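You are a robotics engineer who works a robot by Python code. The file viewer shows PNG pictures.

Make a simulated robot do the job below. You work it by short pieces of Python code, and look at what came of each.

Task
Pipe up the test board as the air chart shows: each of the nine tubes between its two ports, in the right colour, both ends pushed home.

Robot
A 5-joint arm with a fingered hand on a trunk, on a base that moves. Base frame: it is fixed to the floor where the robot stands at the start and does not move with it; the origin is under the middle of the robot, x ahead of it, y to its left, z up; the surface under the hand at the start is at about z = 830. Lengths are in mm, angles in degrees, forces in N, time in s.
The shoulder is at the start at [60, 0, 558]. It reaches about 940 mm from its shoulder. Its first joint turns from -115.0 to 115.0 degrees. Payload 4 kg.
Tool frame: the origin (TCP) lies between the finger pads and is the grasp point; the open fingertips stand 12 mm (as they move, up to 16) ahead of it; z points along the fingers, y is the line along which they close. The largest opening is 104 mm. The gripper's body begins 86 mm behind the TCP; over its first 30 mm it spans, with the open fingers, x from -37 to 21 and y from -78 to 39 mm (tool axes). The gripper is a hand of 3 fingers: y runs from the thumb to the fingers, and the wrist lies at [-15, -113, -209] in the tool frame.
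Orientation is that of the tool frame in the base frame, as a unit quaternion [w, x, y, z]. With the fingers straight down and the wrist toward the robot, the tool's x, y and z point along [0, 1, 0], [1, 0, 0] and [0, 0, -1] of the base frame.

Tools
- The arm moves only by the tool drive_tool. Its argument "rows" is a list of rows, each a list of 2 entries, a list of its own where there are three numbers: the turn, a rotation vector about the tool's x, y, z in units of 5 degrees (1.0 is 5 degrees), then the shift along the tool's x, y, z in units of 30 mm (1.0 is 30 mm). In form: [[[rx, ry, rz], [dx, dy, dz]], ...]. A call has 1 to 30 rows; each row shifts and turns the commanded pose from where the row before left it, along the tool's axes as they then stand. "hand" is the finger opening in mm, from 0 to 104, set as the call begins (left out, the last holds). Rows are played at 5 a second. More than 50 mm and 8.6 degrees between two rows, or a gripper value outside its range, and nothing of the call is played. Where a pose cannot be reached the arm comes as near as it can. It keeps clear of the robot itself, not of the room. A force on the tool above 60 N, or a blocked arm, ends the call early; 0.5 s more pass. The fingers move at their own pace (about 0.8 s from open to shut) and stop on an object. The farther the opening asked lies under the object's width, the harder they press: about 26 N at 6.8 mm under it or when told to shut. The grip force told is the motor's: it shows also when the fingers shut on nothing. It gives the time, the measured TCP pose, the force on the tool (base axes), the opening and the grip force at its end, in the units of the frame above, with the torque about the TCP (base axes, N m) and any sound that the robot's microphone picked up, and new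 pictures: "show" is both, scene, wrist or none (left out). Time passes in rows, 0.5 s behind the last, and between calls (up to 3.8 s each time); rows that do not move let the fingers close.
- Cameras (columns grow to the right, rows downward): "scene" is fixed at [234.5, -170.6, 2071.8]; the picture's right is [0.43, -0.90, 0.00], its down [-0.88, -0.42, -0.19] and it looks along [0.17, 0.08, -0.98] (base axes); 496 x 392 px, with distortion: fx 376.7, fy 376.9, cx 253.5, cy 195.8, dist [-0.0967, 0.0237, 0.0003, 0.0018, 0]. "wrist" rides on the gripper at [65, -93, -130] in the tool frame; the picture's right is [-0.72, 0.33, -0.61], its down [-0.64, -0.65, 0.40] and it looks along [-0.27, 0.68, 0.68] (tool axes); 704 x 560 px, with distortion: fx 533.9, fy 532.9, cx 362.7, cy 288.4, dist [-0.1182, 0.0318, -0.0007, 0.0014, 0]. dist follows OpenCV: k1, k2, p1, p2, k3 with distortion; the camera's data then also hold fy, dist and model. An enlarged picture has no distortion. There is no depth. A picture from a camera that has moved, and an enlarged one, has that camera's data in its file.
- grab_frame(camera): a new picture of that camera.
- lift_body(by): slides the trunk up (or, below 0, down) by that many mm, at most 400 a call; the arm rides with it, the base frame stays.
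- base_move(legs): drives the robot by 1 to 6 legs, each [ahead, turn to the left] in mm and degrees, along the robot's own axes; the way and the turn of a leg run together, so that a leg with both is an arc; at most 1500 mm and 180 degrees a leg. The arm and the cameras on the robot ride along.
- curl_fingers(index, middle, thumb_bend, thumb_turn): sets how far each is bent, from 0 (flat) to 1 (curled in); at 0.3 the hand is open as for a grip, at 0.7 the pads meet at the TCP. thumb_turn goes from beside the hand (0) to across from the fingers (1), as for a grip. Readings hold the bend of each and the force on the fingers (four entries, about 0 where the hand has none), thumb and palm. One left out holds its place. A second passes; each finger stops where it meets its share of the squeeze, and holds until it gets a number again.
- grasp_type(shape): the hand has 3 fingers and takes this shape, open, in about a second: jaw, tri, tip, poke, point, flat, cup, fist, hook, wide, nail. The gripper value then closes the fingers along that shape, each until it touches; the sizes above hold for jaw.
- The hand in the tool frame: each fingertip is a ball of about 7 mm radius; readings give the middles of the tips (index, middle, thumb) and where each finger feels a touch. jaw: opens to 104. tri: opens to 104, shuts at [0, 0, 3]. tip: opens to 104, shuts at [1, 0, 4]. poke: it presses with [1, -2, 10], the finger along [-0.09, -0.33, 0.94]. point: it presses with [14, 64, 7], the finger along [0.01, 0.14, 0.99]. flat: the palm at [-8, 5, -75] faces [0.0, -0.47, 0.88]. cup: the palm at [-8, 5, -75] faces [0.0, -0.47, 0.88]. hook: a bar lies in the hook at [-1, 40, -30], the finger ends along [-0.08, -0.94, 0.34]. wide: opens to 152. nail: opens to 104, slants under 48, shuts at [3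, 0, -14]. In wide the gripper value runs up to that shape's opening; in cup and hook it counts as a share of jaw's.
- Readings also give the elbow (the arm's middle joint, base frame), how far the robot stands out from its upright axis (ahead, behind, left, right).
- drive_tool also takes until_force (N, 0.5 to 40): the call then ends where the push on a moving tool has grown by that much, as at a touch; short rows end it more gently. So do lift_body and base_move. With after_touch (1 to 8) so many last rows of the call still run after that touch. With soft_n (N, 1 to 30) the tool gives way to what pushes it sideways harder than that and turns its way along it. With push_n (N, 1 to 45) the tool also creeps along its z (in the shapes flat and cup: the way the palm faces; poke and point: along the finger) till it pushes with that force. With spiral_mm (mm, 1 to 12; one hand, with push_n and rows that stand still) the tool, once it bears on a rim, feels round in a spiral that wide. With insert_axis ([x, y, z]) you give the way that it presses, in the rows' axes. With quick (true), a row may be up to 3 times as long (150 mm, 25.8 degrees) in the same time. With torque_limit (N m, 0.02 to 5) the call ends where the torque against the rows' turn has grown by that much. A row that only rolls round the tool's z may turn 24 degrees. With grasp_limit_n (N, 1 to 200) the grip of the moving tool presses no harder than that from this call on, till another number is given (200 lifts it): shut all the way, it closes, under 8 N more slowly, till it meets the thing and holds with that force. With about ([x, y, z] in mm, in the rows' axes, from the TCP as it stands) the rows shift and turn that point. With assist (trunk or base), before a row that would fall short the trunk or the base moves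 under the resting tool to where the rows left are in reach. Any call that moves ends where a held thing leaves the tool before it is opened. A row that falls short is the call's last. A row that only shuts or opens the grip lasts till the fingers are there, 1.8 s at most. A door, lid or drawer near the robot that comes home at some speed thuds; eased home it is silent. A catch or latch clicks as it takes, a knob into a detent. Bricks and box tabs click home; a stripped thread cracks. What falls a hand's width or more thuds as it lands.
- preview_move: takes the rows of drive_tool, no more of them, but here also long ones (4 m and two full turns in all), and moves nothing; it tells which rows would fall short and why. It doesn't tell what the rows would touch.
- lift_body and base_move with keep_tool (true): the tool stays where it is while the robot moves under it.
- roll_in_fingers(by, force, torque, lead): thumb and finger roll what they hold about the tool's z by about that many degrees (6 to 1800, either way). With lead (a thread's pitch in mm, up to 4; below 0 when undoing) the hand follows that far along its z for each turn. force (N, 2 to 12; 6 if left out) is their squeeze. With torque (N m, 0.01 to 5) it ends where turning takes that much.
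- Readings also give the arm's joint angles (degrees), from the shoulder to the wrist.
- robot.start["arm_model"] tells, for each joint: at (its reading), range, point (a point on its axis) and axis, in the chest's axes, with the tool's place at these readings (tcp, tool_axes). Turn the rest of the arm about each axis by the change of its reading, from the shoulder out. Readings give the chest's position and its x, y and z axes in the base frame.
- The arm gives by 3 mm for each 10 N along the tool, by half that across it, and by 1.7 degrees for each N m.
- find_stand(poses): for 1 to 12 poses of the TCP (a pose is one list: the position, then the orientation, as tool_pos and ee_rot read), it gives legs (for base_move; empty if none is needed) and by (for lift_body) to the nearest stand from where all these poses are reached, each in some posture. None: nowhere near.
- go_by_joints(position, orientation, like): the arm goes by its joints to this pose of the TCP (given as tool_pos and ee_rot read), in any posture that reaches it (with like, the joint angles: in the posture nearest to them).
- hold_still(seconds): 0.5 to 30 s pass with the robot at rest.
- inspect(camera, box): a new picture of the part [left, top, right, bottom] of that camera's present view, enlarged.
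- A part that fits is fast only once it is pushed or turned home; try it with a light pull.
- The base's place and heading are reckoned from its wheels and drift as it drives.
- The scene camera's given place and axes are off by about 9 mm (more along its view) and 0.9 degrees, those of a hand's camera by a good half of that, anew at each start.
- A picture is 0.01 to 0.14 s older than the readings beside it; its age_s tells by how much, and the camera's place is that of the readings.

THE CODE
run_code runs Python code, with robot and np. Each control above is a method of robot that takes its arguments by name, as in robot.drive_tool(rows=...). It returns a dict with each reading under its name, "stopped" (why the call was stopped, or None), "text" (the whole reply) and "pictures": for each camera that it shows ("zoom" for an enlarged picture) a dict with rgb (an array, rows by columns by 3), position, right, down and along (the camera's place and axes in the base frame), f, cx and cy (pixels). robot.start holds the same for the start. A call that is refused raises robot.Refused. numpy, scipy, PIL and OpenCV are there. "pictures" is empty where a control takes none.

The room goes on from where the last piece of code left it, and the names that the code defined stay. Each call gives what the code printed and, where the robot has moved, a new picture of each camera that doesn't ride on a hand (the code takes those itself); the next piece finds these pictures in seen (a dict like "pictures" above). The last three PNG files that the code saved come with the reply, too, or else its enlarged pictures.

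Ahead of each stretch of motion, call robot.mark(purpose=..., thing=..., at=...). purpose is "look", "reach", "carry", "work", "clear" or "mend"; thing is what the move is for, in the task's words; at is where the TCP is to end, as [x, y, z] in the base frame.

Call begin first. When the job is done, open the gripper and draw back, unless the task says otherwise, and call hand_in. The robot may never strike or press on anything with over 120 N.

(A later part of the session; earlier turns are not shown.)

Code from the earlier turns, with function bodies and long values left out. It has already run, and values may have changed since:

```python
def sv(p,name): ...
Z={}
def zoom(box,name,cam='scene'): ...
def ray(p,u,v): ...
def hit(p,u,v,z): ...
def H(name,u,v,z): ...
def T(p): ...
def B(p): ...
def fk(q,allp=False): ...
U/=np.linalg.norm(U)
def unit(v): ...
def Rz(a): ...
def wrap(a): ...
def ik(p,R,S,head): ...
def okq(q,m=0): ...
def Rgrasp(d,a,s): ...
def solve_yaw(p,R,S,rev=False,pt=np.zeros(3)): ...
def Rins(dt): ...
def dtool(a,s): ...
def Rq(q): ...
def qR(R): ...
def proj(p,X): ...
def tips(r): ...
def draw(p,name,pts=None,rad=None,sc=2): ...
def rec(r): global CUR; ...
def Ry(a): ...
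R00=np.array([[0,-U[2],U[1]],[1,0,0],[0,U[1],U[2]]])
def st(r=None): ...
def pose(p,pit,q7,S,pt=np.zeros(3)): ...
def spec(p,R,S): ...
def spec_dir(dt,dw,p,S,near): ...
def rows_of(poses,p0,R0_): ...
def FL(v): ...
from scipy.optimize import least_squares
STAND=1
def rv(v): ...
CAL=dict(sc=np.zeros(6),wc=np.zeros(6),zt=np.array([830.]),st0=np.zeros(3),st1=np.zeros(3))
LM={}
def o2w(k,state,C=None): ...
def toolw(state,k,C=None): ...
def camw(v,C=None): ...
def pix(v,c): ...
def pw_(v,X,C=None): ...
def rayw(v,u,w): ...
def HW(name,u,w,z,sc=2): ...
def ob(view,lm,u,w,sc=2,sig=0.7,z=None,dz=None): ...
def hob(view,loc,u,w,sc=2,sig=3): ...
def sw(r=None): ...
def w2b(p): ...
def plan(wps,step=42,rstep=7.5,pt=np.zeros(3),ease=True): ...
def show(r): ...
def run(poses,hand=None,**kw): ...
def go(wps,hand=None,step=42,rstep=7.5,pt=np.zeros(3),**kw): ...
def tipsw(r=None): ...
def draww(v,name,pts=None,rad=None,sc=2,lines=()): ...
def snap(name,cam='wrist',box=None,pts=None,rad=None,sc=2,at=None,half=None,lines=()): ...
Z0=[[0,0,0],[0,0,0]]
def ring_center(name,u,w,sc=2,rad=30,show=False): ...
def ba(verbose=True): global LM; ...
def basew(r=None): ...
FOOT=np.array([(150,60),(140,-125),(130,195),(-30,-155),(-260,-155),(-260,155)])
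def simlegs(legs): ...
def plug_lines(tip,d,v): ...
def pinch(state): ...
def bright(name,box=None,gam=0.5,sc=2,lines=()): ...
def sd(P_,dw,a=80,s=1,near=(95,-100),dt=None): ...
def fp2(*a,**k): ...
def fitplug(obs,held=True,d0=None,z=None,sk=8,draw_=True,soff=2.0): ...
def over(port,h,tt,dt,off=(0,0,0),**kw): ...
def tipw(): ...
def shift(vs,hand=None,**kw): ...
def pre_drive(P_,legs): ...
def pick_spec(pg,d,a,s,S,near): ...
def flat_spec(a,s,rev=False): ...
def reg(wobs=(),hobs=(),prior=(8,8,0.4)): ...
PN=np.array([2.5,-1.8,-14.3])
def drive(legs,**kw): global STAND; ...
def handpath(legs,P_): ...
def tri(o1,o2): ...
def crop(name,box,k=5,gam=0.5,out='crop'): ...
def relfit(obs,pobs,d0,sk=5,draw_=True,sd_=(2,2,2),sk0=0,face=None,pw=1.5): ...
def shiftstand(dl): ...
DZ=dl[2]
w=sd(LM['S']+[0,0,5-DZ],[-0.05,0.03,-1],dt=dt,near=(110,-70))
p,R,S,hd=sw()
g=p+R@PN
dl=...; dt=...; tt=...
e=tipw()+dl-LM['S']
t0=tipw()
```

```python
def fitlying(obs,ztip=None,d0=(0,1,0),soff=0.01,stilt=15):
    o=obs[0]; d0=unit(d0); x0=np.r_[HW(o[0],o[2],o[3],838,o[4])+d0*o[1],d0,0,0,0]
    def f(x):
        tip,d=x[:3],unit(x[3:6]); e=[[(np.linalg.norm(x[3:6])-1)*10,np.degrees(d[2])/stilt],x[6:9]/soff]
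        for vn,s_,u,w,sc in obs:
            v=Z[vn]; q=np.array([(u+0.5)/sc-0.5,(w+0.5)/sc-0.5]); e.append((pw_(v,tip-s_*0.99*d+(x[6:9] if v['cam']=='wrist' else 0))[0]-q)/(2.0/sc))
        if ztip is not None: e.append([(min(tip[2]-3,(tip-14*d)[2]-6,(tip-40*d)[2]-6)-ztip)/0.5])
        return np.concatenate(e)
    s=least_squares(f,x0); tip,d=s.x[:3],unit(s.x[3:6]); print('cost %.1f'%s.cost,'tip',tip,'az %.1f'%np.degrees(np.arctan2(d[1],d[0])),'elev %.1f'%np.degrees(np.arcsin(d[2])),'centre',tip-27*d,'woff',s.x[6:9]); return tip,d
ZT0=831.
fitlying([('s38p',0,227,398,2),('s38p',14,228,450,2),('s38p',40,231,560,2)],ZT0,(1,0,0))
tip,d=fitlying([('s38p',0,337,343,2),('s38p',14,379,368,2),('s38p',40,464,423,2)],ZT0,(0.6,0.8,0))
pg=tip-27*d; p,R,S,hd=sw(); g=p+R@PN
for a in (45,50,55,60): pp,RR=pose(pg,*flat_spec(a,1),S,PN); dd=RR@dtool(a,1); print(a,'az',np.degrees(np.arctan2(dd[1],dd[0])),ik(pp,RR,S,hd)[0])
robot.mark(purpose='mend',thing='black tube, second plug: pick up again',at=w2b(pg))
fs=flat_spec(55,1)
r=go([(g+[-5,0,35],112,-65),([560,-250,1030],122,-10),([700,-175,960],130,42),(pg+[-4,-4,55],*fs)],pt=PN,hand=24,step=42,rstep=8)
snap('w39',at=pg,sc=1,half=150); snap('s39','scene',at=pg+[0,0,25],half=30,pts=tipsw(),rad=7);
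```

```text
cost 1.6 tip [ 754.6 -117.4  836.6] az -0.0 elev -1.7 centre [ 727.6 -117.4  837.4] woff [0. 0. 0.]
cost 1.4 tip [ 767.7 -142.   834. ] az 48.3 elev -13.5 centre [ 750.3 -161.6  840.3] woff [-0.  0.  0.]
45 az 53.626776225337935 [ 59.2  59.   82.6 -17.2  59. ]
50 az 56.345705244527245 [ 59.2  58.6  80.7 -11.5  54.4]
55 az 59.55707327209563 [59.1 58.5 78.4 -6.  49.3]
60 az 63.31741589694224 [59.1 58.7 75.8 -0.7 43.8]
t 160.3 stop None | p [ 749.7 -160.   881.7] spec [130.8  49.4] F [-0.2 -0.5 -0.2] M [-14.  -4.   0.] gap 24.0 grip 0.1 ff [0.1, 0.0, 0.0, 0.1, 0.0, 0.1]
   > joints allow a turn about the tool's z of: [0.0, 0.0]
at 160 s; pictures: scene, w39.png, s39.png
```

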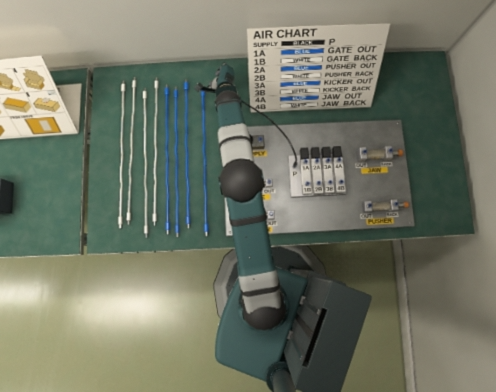

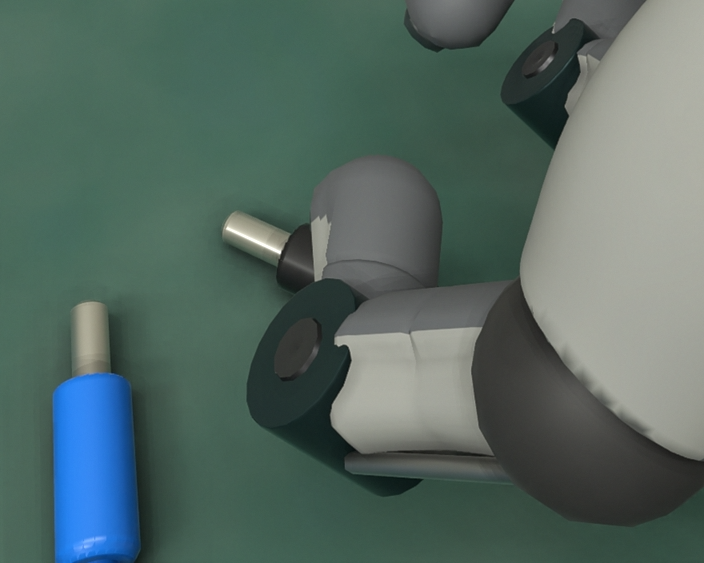

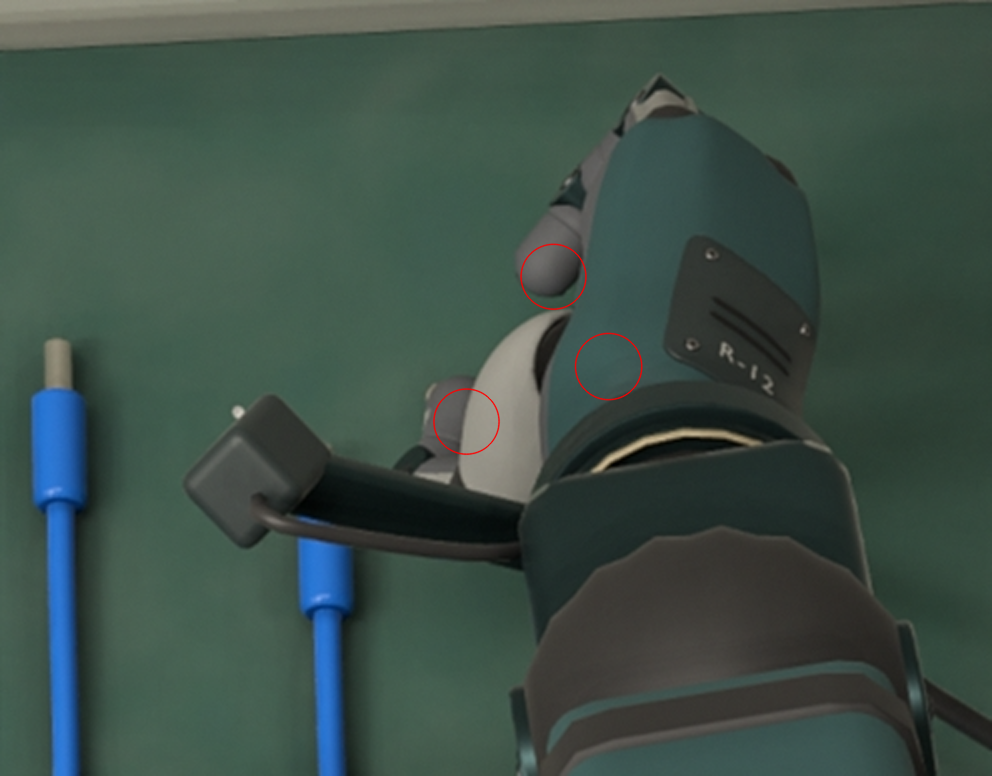

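```python
def o2w(k,state,C=None):
    C=C or CAL; v=C['st%d'%k]; c=T(state['chest position']); c[2]=0; Rr=Rz(v[2]); return Rr,c-Rr@c+[v[0],v[1],v[3] if len(v)>3 else 0]
def reg(wobs=(),hobs=(),prior=(6,6,0.3,3)):
    """hand offset. wobs: (view,landmark or point,u,w,sc); hobs: (view,finger index,u,w)"""
    k='st%d'%STAND; x0=np.r_[CAL[k],0][:4]
    def f(x):
        C=dict(CAL); C[k]=x; e=[(x-x0)/np.array(prior)]
        for vn,l,u,w,sc in wobs: e.append((pw_(Z[vn],LM[l] if isinstance(l,str) else l,C)[0]-[(u+0.5)/sc-0.5,(w+0.5)/sc-0.5])/(2.0*Z[vn]['f']/534))
        for vn,i,u,w in hobs:
            v=Z[vn]; p,R=toolw(v['state'],v['stand'],C); e.append((pw_(v,p+R@np.array(v['state']['fingertips'][i]),C)[0]-[(u+0.5)/2-0.5,(w+0.5)/2-0.5])/1.5)
        return np.concatenate(e)
    s=least_squares(f,x0); a=sw()[0]; CAL[k]=s.x; print('reg: hand moved by',sw()[0]-a,'stand',s.x,'res',s.fun[4:])
def drive(legs,**kw):
    global STAND
    print('plan',simlegs(legs)); old=o2w(STAND,CUR)
    r=rec(robot.base_move(legs=legs,**kw)); STAND+=1
    c=T(r['chest position']); c[2]=0; d=old[0]@c+old[1]-c
    CAL['st%d'%STAND]=np.array([d[0],d[1],CAL['st%d'%(STAND-1)][2],d[2]]); show(r); print(basew()); return r
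tb,db=fitlying([('s38p',0,227,398,2),('s38p',14,228,450,2),('s38p',40,231,560,2)],ZT0,(1,0,0),stilt=1)
reg([('w39',tb,90,305,1),('w39',tb-14*db,92,378,1),('w39',tip,229,226,1),('w39',tip-14*d,290,254,1)],[('s39',0,548,263)])
fs=flat_spec(50,1)
r=go([(pg+[0,0,22],*fs),(pg+[0,0,10],*fs)],pt=PN,step=25)
r=go([(pg+[0,0,-1],*fs)],pt=PN,step=6,until_force=4); print(tipsw(),pg)
snap('w40',at=pg,sc=1,pts=tipsw(),rad=7);
```

```text
cost 1.9 tip [ 754.6 -117.5  836.9] az -0.2 elev -0.4 centre [ 727.6 -117.4  837.1] woff [-0. -0.  0.]
reg: hand moved by [0.2 0.1 2.6] stand [-11.4 -10.7  -1.2   2.6] res [ 0.5  0.1  0.8  1.6 -0.3  0.2  0.3  0.3  1.   2. ]
t 161.3 stop None | p [ 755.9 -157.4  836.3] spec [127.7  54.2] F [-0.5 -0.7 -0.9] M [ 27.   8. -10.] gap 24.0 grip 0.1 ff [0.0, 0.0, 0.1, 0.0, 0.0, 0.0]
   > joints allow a turn about the tool's z of: [0.0, 0.0]
t 162.1 stop None | p [ 755.9 -156.   828.9] spec [127.8  54.1] F [0.6 0.1 0.7] M [-9.  5.  0.] gap 24.1 grip 0.0 ff [0.7, 0.1, 0.0, 0.1, 0.1, 0.0]
   > touch: [[-3.4, 23.1, -7.7], -, -]
   > joints allow a turn about the tool's z of: [0.0, 0.0]
[[ 768.5 -172.2  841.2]
 [ 732.7 -184.9  859.5]
 [ 734.8 -151.2  841.2]] [ 750.3 -161.6  840.3]
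at 162 s; pictures: scene, w40.png
```

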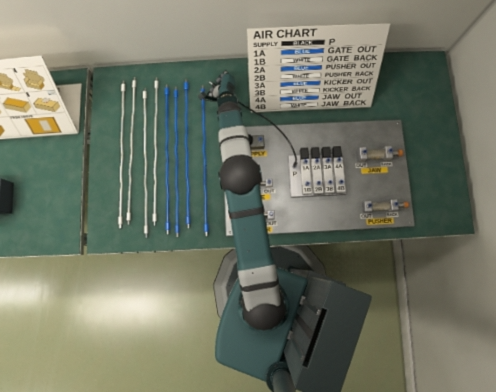

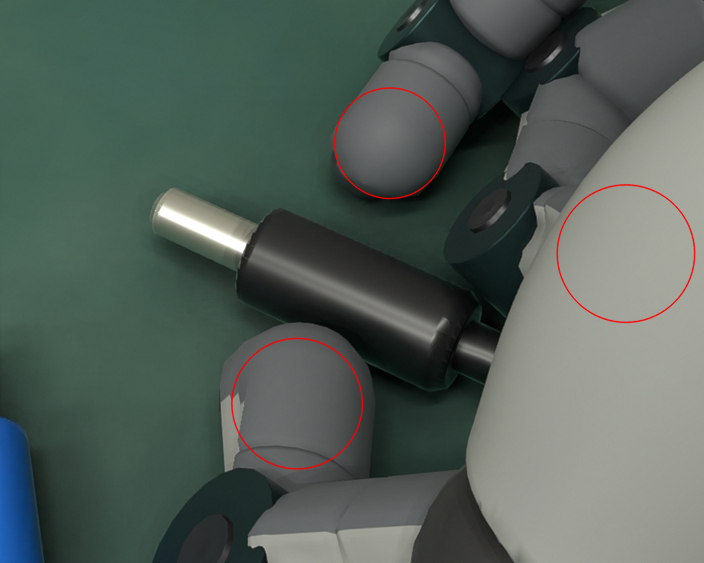

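```python
tt=PN; p,R,S,hd=sw(); v=-2.5*unit([d[0],d[1],0])-2.0*R[:,1]
r=shift([v+[0,0,-1],v+[0,0,-4],v+[0,0,-6]],hand=19); print(tipsw())
def gripinfo(r=None):
    r=r or CUR; f=np.array(r['fingertips']); t=r.get('touch'); c=(f[0]+f[2])/2
    s='gap %.1f grip %.1f ff %.1f %.1f balls %.1f'%(r['finger_gap'],r['grip_force'],r['finger forces'][0],r['finger forces'][4],np.linalg.norm(f[0]-f[2]))
    if t and t[0] is not None and t[2] is not None: s+=' touch-centre '+str((np.array(t[0])+t[2])/2-c)
    print(r['clock'],s)
r=rec(robot.drive_tool(rows=[Z0],hand=0,grasp_limit_n=200)); gripinfo()
for i in range(3): r=rec(robot.hold_still(seconds=0.5)); gripinfo()
show(r)
snap('w41',at=pg,sc=1);
```

```text
t 163.6 stop stopped in row 3: the held thing left the tool; the commanded pose is now the measured one | p [ 752.8 -155.9  828.1] spec [127.5  54.2] F [1.1 0.3 5.9] M [  0.   0. -40.] gap 21.2 grip 0.1 ff [3.0, 0.1, 0.0, 0.0, 2.5, 0.1]
   > touch: [[-3.2, 21.2, -8.3], -, [-2.0, -20.8, -7.4]]
   > joints allow a turn about the tool's z of: [0.0, 0.0]
   > stopped in row 3: the held thing left the tool; the commanded pose is now the measured one
[[ 763.4 -172.1  839.7]
 [ 729.3 -183.5  857. ]
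 [ 733.7 -152.2  840.8]]
164.3 gap 9.9 grip 9.2 ff 3.5 4.2 balls 25.3 touch-centre [-3.9  0.2  4.3]
164.9 gap 5.6 grip 26.1 ff 24.9 22.8 balls 20.3 touch-centre [1.  1.4 4.2]
165.4 gap 4.8 grip 25.7 ff 28.2 23.8 balls 19.8 touch-centre [1.4 1.  4.7]
166.0 gap 4.8 grip 25.9 ff 28.6 24.1 balls 19.8 touch-centre [1.4 0.3 4.4]
t 166.0 stop None | p [ 752.9 -156.4  827.9] spec [127.4  54.2] F [-0.6  0.2  5.2] M [-89.  25.   0.] gap 4.8 grip 25.9 ff [28.6, 0.1, 0.0, 0.0, 24.1, 0.0]
   > mean force: [-0.84, -0.84, 5.57]
   > touch: [[4.3, 4.7, -9.3], -, [3.3, -8.5, -11.1]]
at 166 s; pictures: scene, w41.png
```

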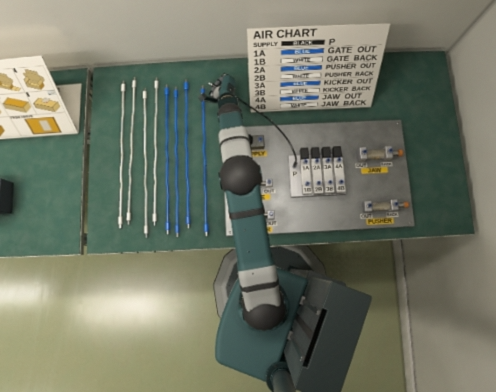

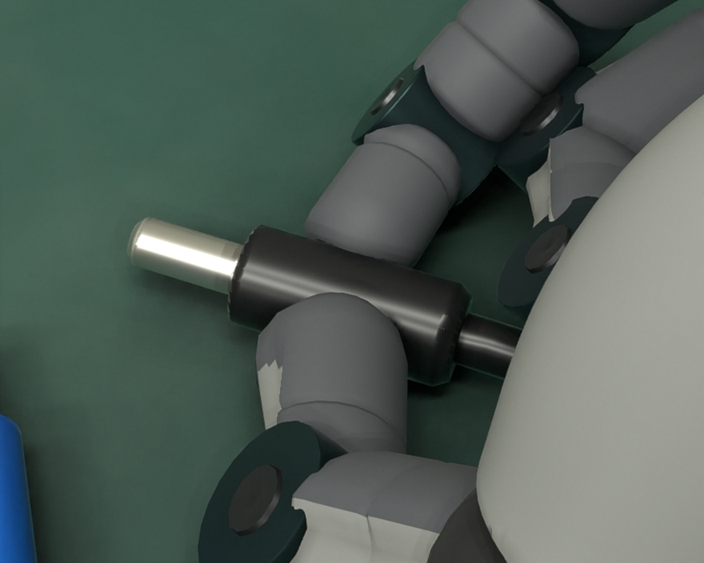

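```python
tt,dt=fitplug([('w41',0,136,239,1),('w41',14,247,274,1),('w41',40,453,337,1)],sk=4,draw_=False)
robot.mark(purpose='carry',thing='black tube, second plug to SUPPLY',at=w2b(LM['S']+[0,0,10]))
CAL['st%d'%STAND][3]=0
p,R,S,hd=sw(); t0=tipw(); Sp=LM['S']; wf=sd(Sp+[0,0,20],[0,0,-1],dt=dt,near=(118,-65)); print(wf)
r=go([(t0+[-3,-2,30],127,52),([690,-185,950],125,15),(Sp+[40,25,75],wf[1],wf[2]+20),(Sp+[2,1,42],wf[1],wf[2]+2),wf],pt=tt,step=42,rstep=8.3); gripinfo()
p,R,S,hd=sw(); g=p+R@PN
snap('w42',at=g+[0,0,-25],half=135,sc=None); bright('w42',sc=1,gam=0.7); snap('s42','scene',at=g,half=30);
```

```text
fit cost 1.1 tip [ 762.1 -138.3  840. ] d [52. 85.  8.] tilt from down 94.7 az 58.5 scene off [-0. -0.] scale 0.987
  in tool: tip [23.2 -2.2  3.7] a 54.7 skew -1.9 pinch from tip 23.9
(array([ 527.5, -308.6,  907.6]), np.float64(116.19502522497615), np.float64(-65.37360054836373))
t 169.6 stop None | p [ 535.4 -313.9  925.8] spec [116.6 -65.5] F [ 0.7 -0.6 -0.8] M [ 9. -5. 30.] gap 3.8 grip 11.3 ff [11.3, 0.0, 0.1, 0.0, 11.5, 0.0]
   > touch: [[2.8, 4.3, -11.4], -, [2.8, -7.8, -12.1]]
   > joints allow a turn about the tool's z of: [0.0, 0.0]
169.6 gap 3.8 grip 11.3 ff 11.3 11.5 balls 21.2 touch-centre [-0.1  0.7  1.9]
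at 170 s; pictures: scene, w42b.png, s42.png
```

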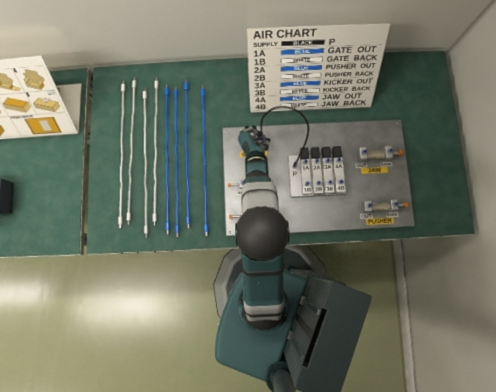

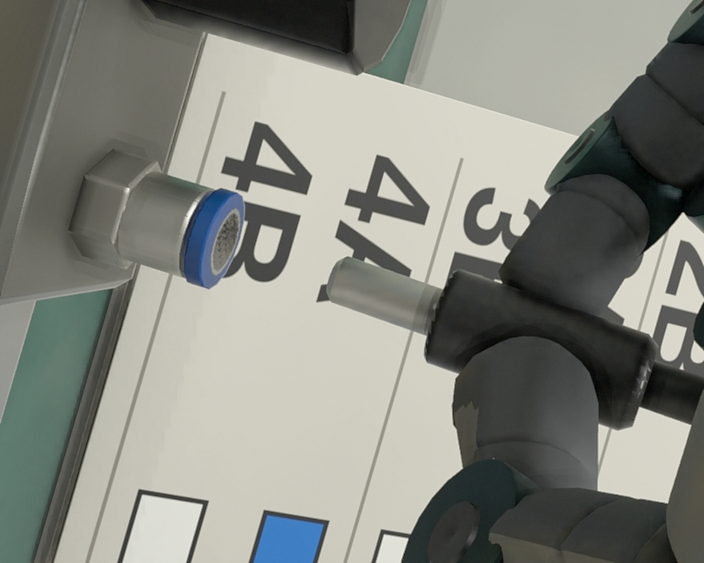

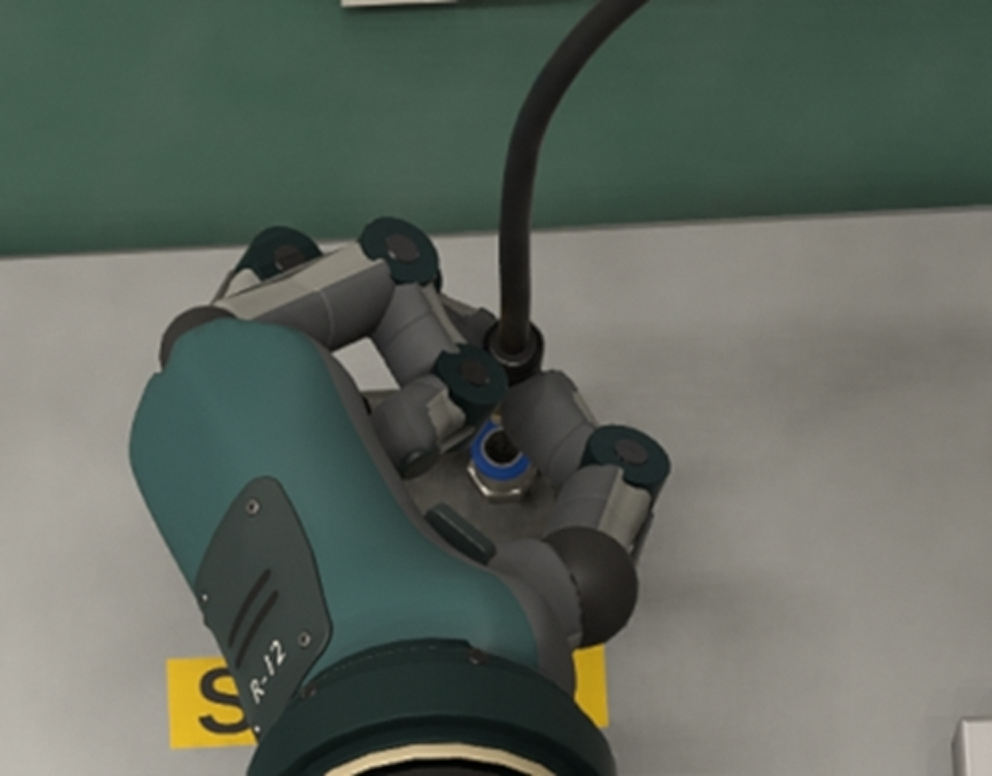

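```python
tt,dt,dl=relfit([('w42',0,336,279,1),('w42',14,442,318,1),('w42',40,637,385,1),('s42',40,514,346,2)],[('w42','S',227,242,1)],dt,sk=4,sk0=-1,face=(14,-1,2.5),draw_=False)
def aim(port,dl,h=3,step=12,dw=(0,0,-1)):
    global CAL
    k='st%d'%STAND; CAL[k]=np.r_[CAL[k],0][:4]+[dl[0],dl[1],0,dl[2]]
    p,R,S,hd=sw(); w=sd(LM[port]+[0,0,h],dw,dt=dt,near=spec(p,R,S)); t0=tipw()
    return go([([w[0][0],w[0][1],(t0[2]+w[0][2])/2+1],w[1],w[2]),w],pt=tt,step=step)
r=aim('S',dl,3); print(tipw()-LM['S'])
snap('w43',at=g+[0,0,-32],half=110,sc=None); bright('w43',sc=1,gam=0.7); snap('s43','scene',at=g,half=30);
```

```text
fit cost 4.0 tip-port [-3.8  0.2 16. ] sd [1.6 0.4 0.5] d [-12.   5. -99.] tilt 7.6 hand shift [-0.2 -1.2 -1.1] scale 0.984
  in tool: tip [24.7 -3.7  1.6] a 61.5 skew -4.5 pinch from tip 25.7 axis-pinch [-0.6  0.   1.2] face -1.3
t 170.5 stop None | p [ 536.4 -315.7  914.9] spec [109.6 -68.3] F [0.2 1.2 0. ] M [ 10.  18. -10.] gap 3.5 grip 11.5 ff [11.1, 0.0, 0.0, 0.0, 11.1, 0.0]
   > touch: [[5.1, 3.6, -10.0], -, [5.5, -8.1, -11.8]]
   > joints allow a turn about the tool's z of: [0.0, 0.0]
[-0.1 -1.5  4.7]
at 171 s; pictures: scene, w43b.png, s43.png
```

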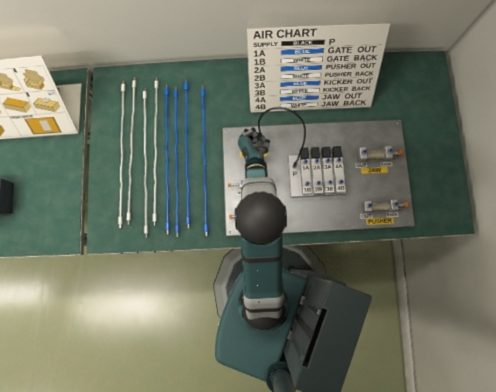

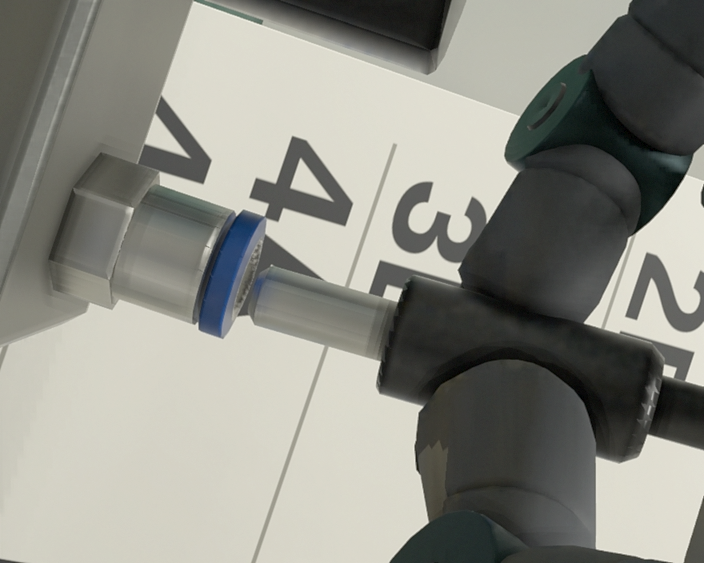

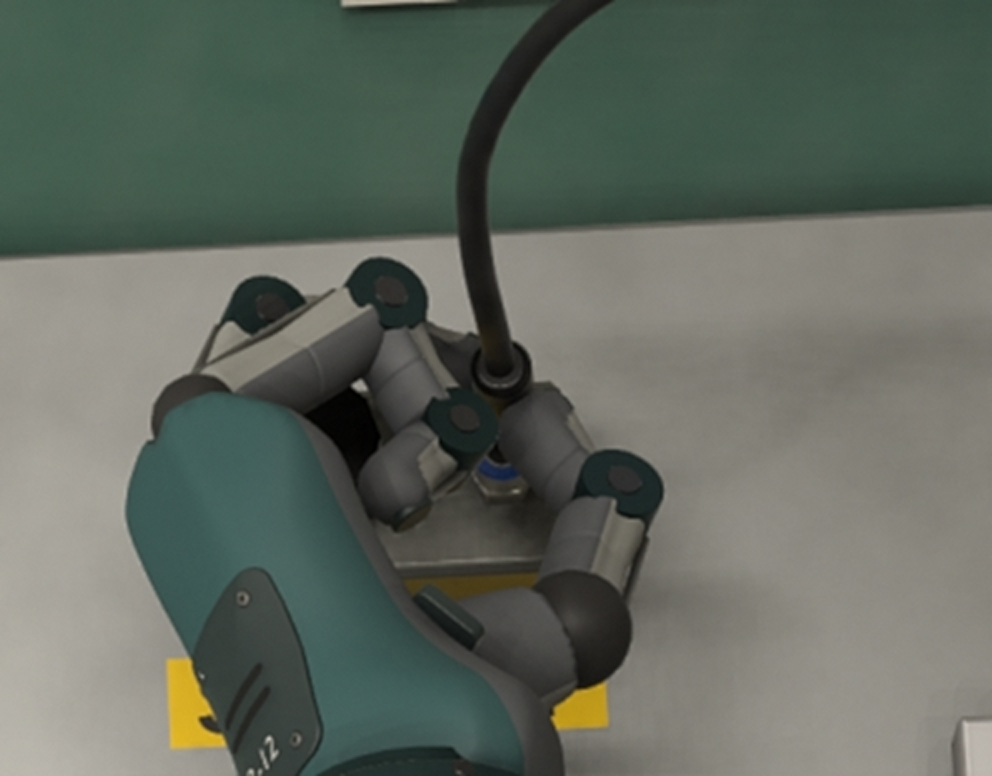

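```python
tt,dt,dl=relfit([('w43',0,260,295,1),('w43',14,395,333,1),('w43',40,645,404,1),('s43',40,501,370,2)],[('w43','S',248,277,1)],dt,sk=4,sk0=-3,face=(14,-4,2.5),draw_=False)
e=tipw()+dl-LM['S']; t0=tipw()
robot.mark(purpose='work',thing='push black tube home in SUPPLY',at=w2b(sw()[0]-[0,0,20]))
r=shift([[-e[0],-e[1],0.5],[-e[0],-e[1],0]]+[[-e[0],-e[1],-1.3*i] for i in range(1,9)],until_force=3.5); print(tipw()-t0); gripinfo()
snap('w44',at=g+[0,0,-36],half=110,sc=None); bright('w44',sc=1,gam=0.7)
```

```text
fit cost 2.9 tip-port [ 2.1 -1.5  1.5] sd [1.5 0.3 0.3] d [   2.   -6. -100.] tilt 3.6 hand shift [ 1.7  1.1 -2.3] scale 0.995
  in tool: tip [24.9 -4.3  3. ] a 58.1 skew -6.1 pinch from tip 24.0 axis-pinch [-0.7  0.5  1.3] face -3.4
t 172.5 stop stopped in row 7: the force on the tool changed by as much as was asked; the commanded pose now lies on the row's line, as far along as the tool got | p [ 534.2 -315.3  910.3] spec [109.6 -68.4] F [-1.7 -3.3  0.8] M [-48.  37.  60.] gap 3.2 grip 16.9 ff [15.2, 0.1, 0.0, 0.0, 18.3, 0.0]
   > touch: [[3.8, 4.0, -11.4], -, [4.3, -8.0, -10.0]]
   > joints allow a turn about the tool's z of: [0.0, 0.0]
   > stopped in row 7: the force on the tool changed by as much as was asked; the commanded pose now lies on the row's line, as far along as the tool got
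[-2.2  0.3 -4.6]
172.5 gap 3.2 grip 16.9 ff 15.2 18.3 balls 21.6 touch-centre [0.8 0.3 3.2]
at 173 s; pictures: scene, w44b.png
```

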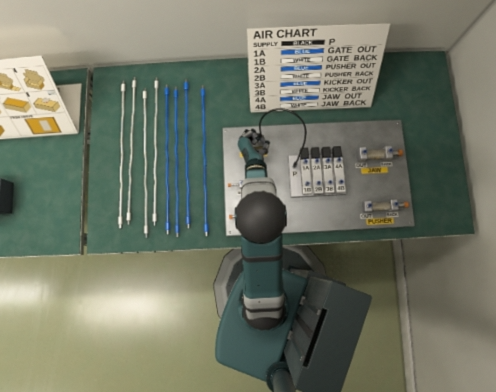

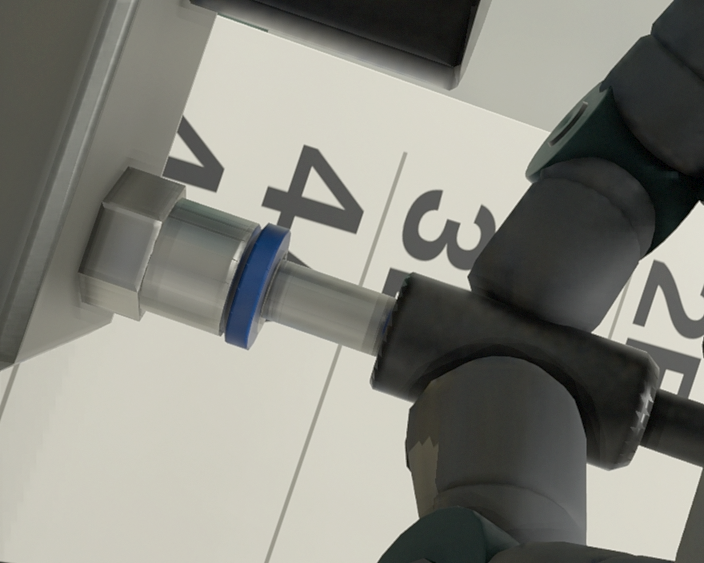

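```python
r=shift([[-0.3,-0.8,-1.4*i] for i in range(1,16)],until_force=21); print(tipw()-t0); gripinfo()
snap('w45',at=g+[0,0,-40],half=110,sc=None); bright('w45',sc=1,gam=0.7)
```

```text
t 175.7 stop None | p [ 534.9 -312.5  897.3] spec [109.3 -68. ] F [-2.9 -3.7 16.8] M [ 15. 174.  50.] gap 3.2 grip 25.6 ff [25.6, 0.0, 0.0, 0.1, 27.9, 0.0]
   > touch: [[3.5, 4.4, -10.8], -, [4.7, -7.9, -9.5]]
   > joints allow a turn about the tool's z of: [0.0, 0.0]
   > heard: snap
[ -1.4   3.2 -17.6]
175.7 gap 3.2 grip 25.6 ff 25.6 27.9 balls 20.1 touch-centre [1.6 0.3 4.1]
at 176 s; pictures: scene, w45b.png
```

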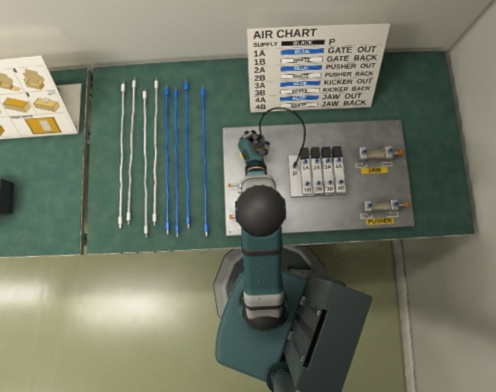

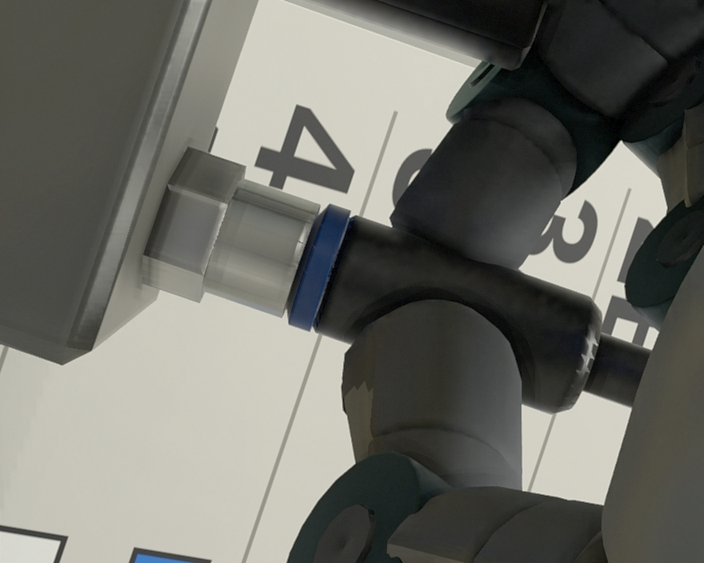

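```python
r=shift([[0,0,4],[0,0,8],[0,0,11],[0,0,11],[0,0,11]]); print(tipw()-t0)
snap('w46',at=g+[0,0,-40],half=110,sc=None); bright('w46',sc=1,gam=0.7)
```

```text
t 176.8 stop None | p [ 535.4 -314.   899.4] spec [109.7 -68.5] F [-3.7 -5.6 -6.9] M [-193.  -20.  100.] gap 2.1 grip 26.0 ff [23.4, 0.0, 0.0, 0.1, 29.8, 0.0]
   > mean force: [-0.35, -6.88, -6.38]
   > touch: [[3.9, 2.9, -10.4], -, [7.1, -8.6, -10.0]]
   > joints allow a turn about the tool's z of: [0.0, 0.0]
[ -1.1   1.5 -15.5]
at 177 s; pictures: scene, w46b.png
```

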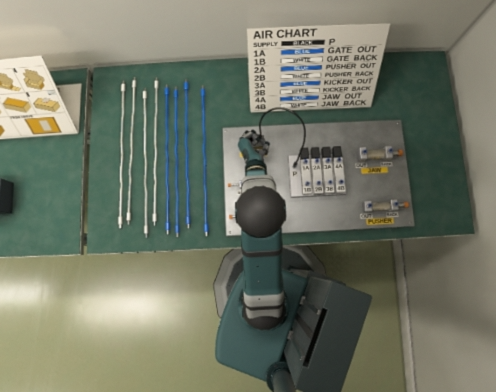

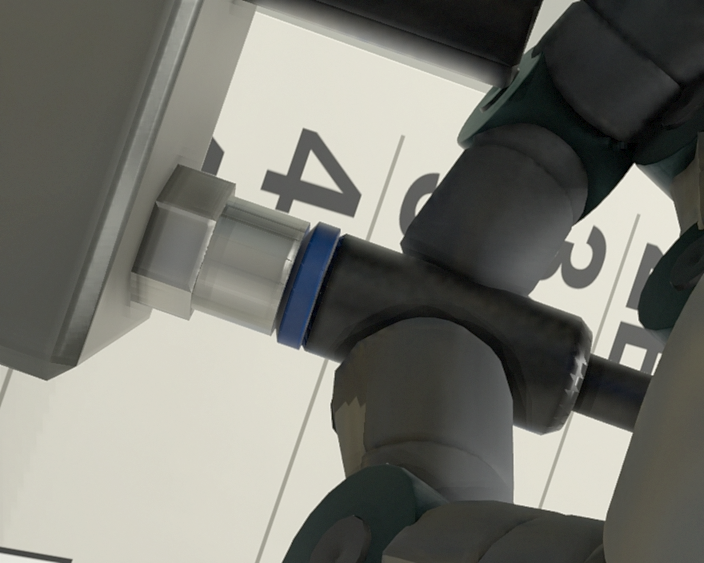

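```python
p,R,S,hd=sw(); g=p+R@PN; hh=unit([R[0,2],R[1,2],0]); rad=unit([g[0]-S[0],g[1]-S[1],0])
robot.mark(purpose='clear',thing='black tube at SUPPLY',at=w2b([440,-200,1020]))
r=rec(robot.drive_tool(rows=[Z0],hand=21)); show(r)
r=go([(g+[0,0,16]-4*hh,),(g-32*hh+[0,0,38],),([450,-190,1020],130,-50)],pt=PN,step=30)
snap('s47','scene',box=[200,70,340,180]); snap('s47g','scene',box=[45,195,127,270]);
```

```text
t 179.2 stop None | p [ 535.4 -315.2  899.3] spec [109.8 -69.1] F [0.1 0.2 0.2] M [  3. -36.  10.] gap 22.7 grip 0.0 ff [0.0, 0.1, 0.0, 0.1, 0.1, 0.0]
   > mean force: [-0.15, -0.69, 0.12]
   > joints allow a turn about the tool's z of: [0.0, 0.0]
WARN reach [ 489.1 -262.3  965.5] [ 60.3  12.  147.6 -46.8 -66.3]
WARN reach [ 477.6 -242.1  980.7] [ 57.9   5.5 147.1 -35.6 -62.3]
t 180.4 stop None | p [ 498.8 -273.3  958.8] spec [110.7 -67.1] F [-0.4 -0.1  0.4] M [ 9. -5. 60.] gap 21.3 grip 0.1 ff [0.0, 0.0, 0.1, 0.0, 0.1, 0.1]
   > out of reach, approached as far as the arm can: row 4 (row 4: joint 3 at its end (1 is at the shoulder); short by 19.0 mm and 2.0 degrees)
   > joints allow a turn about the tool's z of: [0.0, 0.0]
at 180 s; pictures: scene, s47.png, s47g.png
```

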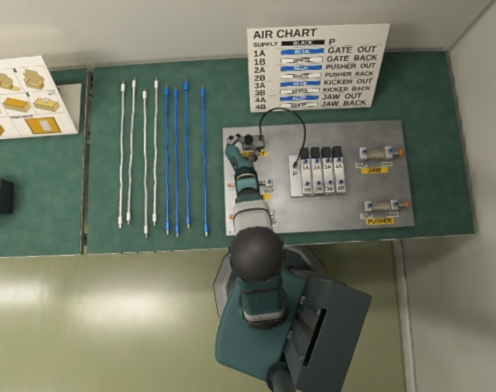

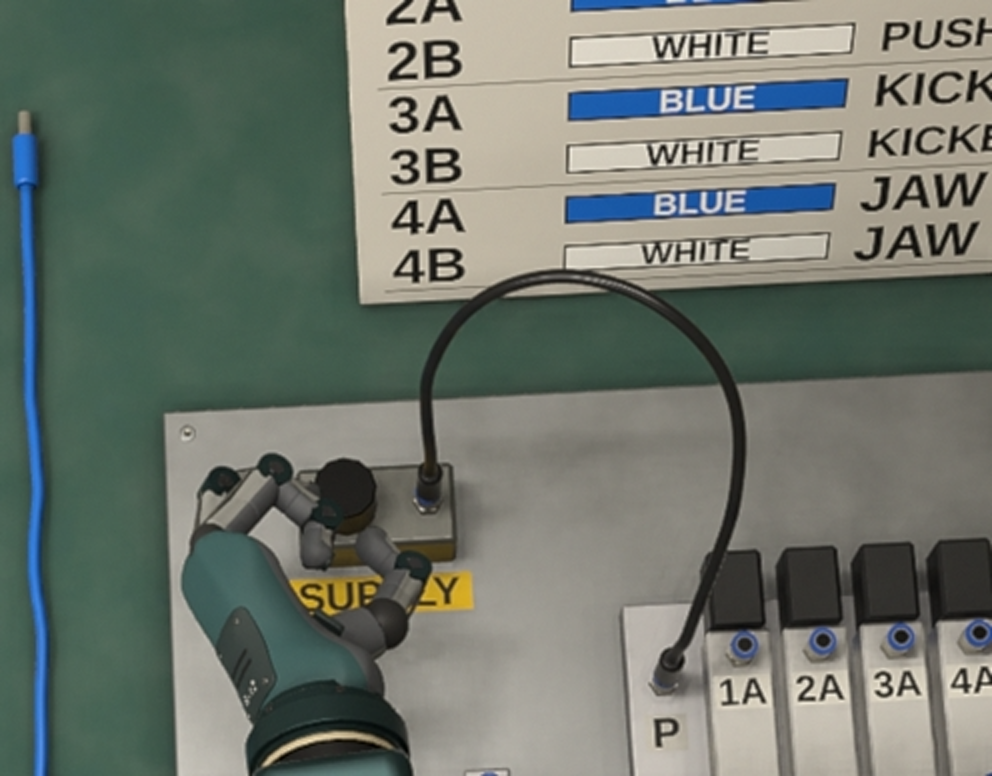

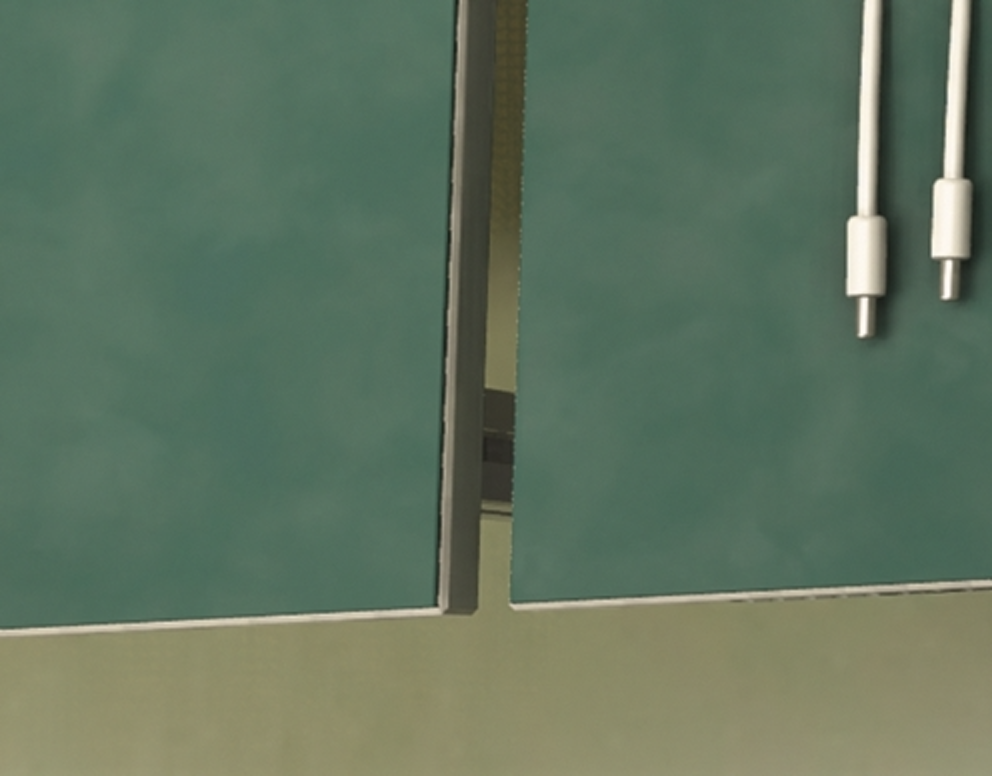

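```python
print('leg',HW('s47g',497,515,745),HW('s47g',497,390,745),'table corner',HW('s47g',513,604,831))
NEAR={}
for n,(t_,r_) in dict(w1=((101,486),(102,377)),w2=((179,452),(182,342)),w3=((349,571),(347,460)),w4=((430,459),(428,349)),b1=((553,539),(551,428)),b2=((642,563),(640,452)),b3=((744,481),(741,371)),b4=((913,554),(910,443))).items():
    NEAR[n]=(HW('tnear',*t_,837),HW('tnear',*r_,837)); print(n,NEAR[n],NEAR[n][0]+27*unit(NEAR[n][1]-NEAR[n][0]))
LEGS=np.array([(216,220),(216,265),(216,350),(216,400),(216,-950)])
def simlegs(legs):
    c,h=basew(); mx=-1e9; ml=1e9
    for d,a in legs:
        for i in range(40):
            h+=a/80; c=c+d/40*np.array([np.cos(np.radians(h)),np.sin(np.radians(h))]); h+=a/80
            mx=max(mx,(c+FOOT@Rz(h)[:2,:2].T)[:,0].max()); ml=min(ml,np.linalg.norm(LEGS-c,axis=1).min()-296,c[1]+1015-305)
    return c,round(h,1),c+60*np.array([np.cos(np.radians(h)),np.sin(np.radians(h))]),('edge gap',round(184-mx),'leg/wall gap',round(ml))
_plan=plan
def plan(wps,step=42,rstep=7.5,pt=np.zeros(3),ease=True):
    import io,contextlib
    b=io.StringIO()
    with contextlib.redirect_stdout(b): P=_plan(wps,step,rstep,pt,ease)
    if b.getvalue(): print(b.getvalue()); raise RuntimeError('path out of reach')
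    return P
def tilted_spec(a,s,rev,b=0):
    """as flat_spec, with the index side raised by b degrees; also the plug's azimuth relative to the arm's"""
    R=Rgrasp([1,0,0],a,s); R=rv(np.array([b*np.sign(R[1,1]),0,0]))@R; u=R@U; az=np.degrees(np.arctan2(u[1],u[0])); k=-az+(180 if rev else 0); M=Rz(k)@R; u=M@U
    pit=np.degrees(np.arctan2(u[0],u[2]))%360; N=Ry(-pit)@M@R00.T; return pit,np.degrees(np.arctan2(N[1,0]-N[0,1],N[0,0]+N[1,1]))
legs=[[-110,29],[540,0],[0,-26]]; c,h,s_,gp=simlegs(legs); print(basew(),c,h,s_,gp)
pg=NEAR['b4'][0]+[27,0,0]
for a in (48,50,53):
    fs=tilted_spec(a,1,True,3); S_=np.r_[s_,1132]; pp,RR=pose(pg,*fs,S_,PN); dd=RR@dtool(a,1); print(a,fs,'az',np.degrees(np.arctan2(dd[1],dd[0])),ik(pp,RR,S_,h)[0],RR[:,1])
```

```text
leg [217.4 330.  745. ] [261.  331.3 745. ] table corner [182.7 285.1 831. ]
w1 (array([263.3, 169.8, 837. ]), array([302.2, 170. , 837. ])) [290.3 169.9 837. ]
w2 (array([274. , 142.4, 837. ]), array([313.3, 141.6, 837. ])) [301.  141.9 837. ]
w3 (array([228.8,  82.2, 837. ]), array([268.1,  82.9, 837. ])) [255.8  82.7 837. ]
w4 (array([266.9,  53.5, 837. ]), array([306.3,  54. , 837. ])) [293.9  53.8 837. ]
b1 (array([236.4,  10.3, 837. ]), array([275.7,  10.5, 837. ])) [263.4  10.4 837. ]
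b2 (array([226.3, -21. , 837. ]), array([265.6, -20.9, 837. ])) [253.3 -20.9 837. ]
b3 (array([253.4, -57.5, 837. ]), array([292.6, -57.2, 837. ])) [280.4 -57.3 837. ]
b4 (array([ 224.5, -116.5,  837. ]), array([ 263.8, -116.6,  837. ])) [ 251.5 -116.5  837. ]
(array([  -6.9, -339.4]), np.float64(66.15682801049921)) [-73.1  91. ] 69.2 [-51.8 147.1] ('edge gap', 22, 'leg/wall gap', 21)
48 (np.float64(235.86205061381258), np.float64(-126.16463992380446)) az -166.4828566169405 [ 105.5   69.5   71.4   95.  -126.2] [-0.2  1.   0.1]
50 (np.float64(234.5880909690454), np.float64(-128.03742454260953)) az -165.32358898163127 [ 105.5   68.4   72.9   93.3 -128. ] [-0.3  1.   0.1]
53 (np.float64(232.73926520425374), np.float64(-130.96426783055728)) az -163.4633382189831 [ 105.5   66.7   75.2   90.9 -131. ] [-0.3  1.   0.1]
at 180 s; pictures: none, as the robot has not moved
```

```python
legs=[[-110,30],[590,0],[0,-34]]; c,h,s_,gp=simlegs(legs); print(c,h,s_,gp)
fs=tilted_spec(50,1,True,3)
for zs in (1077,1130,1180):
    S_=np.r_[s_,zs]
    for dz in (0,60):
        pp,RR=pose(pg+[0,0,dz],*fs,S_,PN); dd=RR@dtool(50,1); print(zs,dz,'az',np.degrees(np.arctan2(dd[1],dd[0])),ik(pp,RR,S_,h)[0])
print(handpath(legs,sw()[0]))
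```

```text
[-86.9 139.7] 62.2 [-58.9 192.8] ('edge gap', 22, 'leg/wall gap', 17)
1077 0 az -169.61738539367798 [ 102.8   66.8   64.8  103.  -128. ]
1077 60 az -169.61738539367798 [ 102.8   59.9   67.5  107.1 -128. ]
1130 0 az -169.61738539367798 [ 102.8   73.7   60.4  100.4 -128. ]
1130 60 az -169.61738539367798 [ 102.8   65.9   65.2  103.4 -128. ]
1180 0 az -169.61738539367798 [ 102.8   81.2   54.3   99.2 -128. ]
1180 60 az -169.61738539367798 [ 102.8   72.4   61.4  100.8 -128. ]
[[ 449.  -197.3  958.8]
 [ 381.2 -136.7  958.8]
 [ 349.6  156.6  958.8]
 [ 317.9  449.9  958.8]
 [ 390.9  317.9  958.8]
 [ 422.1  170.5  958.8]]
at 180 s; pictures: none, as the robot has not moved
```

```python
robot.mark(purpose='reach',thing='blue tube for 4A, near plug',at=w2b(pg))
r=rec(robot.lift_body(by=55)); show(r)
legs=[[-110,31],[460,4],[140,-39]]; print(simlegs(legs),handpath(legs,sw()[0])[:,1].max())
r=drive(legs)
p,R,S,hd=sw(); g=p+R@PN; print(g,S)
r=go([([370,60,1060],165,-90),([280,-80,990],215,-118),(pg+[0,0,70],*fs)],pt=PN,hand=22,step=45,rstep=8.3)
snap('w50',sc=1,pts=tipsw(),rad=7); snap('s50','scene',at=pg+[0,0,30],half=41,pts=tipsw(),rad=7);
```

```text
t 181.7 stop None | p [ 498.  -275.  1013.1] spec [110.5 -67.4] F [-0.4  0.1  0.4] M [-13.  18. -10.] gap 21.3 grip 0.1 ff [0.0, 0.0, 0.0, 0.0, 0.0, 0.1]
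(array([-77.5, 143.1]), np.float64(62.2), array([-49.4, 196.2]), ('edge gap', 22, 'leg/wall gap', 7)) 350.35599482519797
plan (array([-77.5, 143.1]), np.float64(62.2), array([-49.4, 196.2]), ('edge gap', 22, 'leg/wall gap', 7))
t 188.0 stop None | p [ 431.2  164.3 1013. ] spec [110.6 -66.9] F [ 0.8 -0.1  0. ] M [-18. -13. -30.] gap 21.3 grip 0.1 ff [0.1, 0.1, 0.0, 0.0, 0.1, 0.0]
(array([-77.2, 130.9]), np.float64(62.38886611929079))
[ 419.6  171.7 1017.9] [ -49.4  184.  1129.3]
t 192.0 stop None | p [ 242.4 -115.1  896.3] spec [ 234.6 -127.9] F [-0.  -0.1  0.2] M [ 13. -18.  30.] gap 21.9 grip 0.0 ff [0.1, 0.0, 0.0, 0.0, 0.0, 0.0]
   > joints allow a turn about the tool's z of: [0.0, 0.0]
at 192 s; pictures: scene, w50.png, s50.png
```

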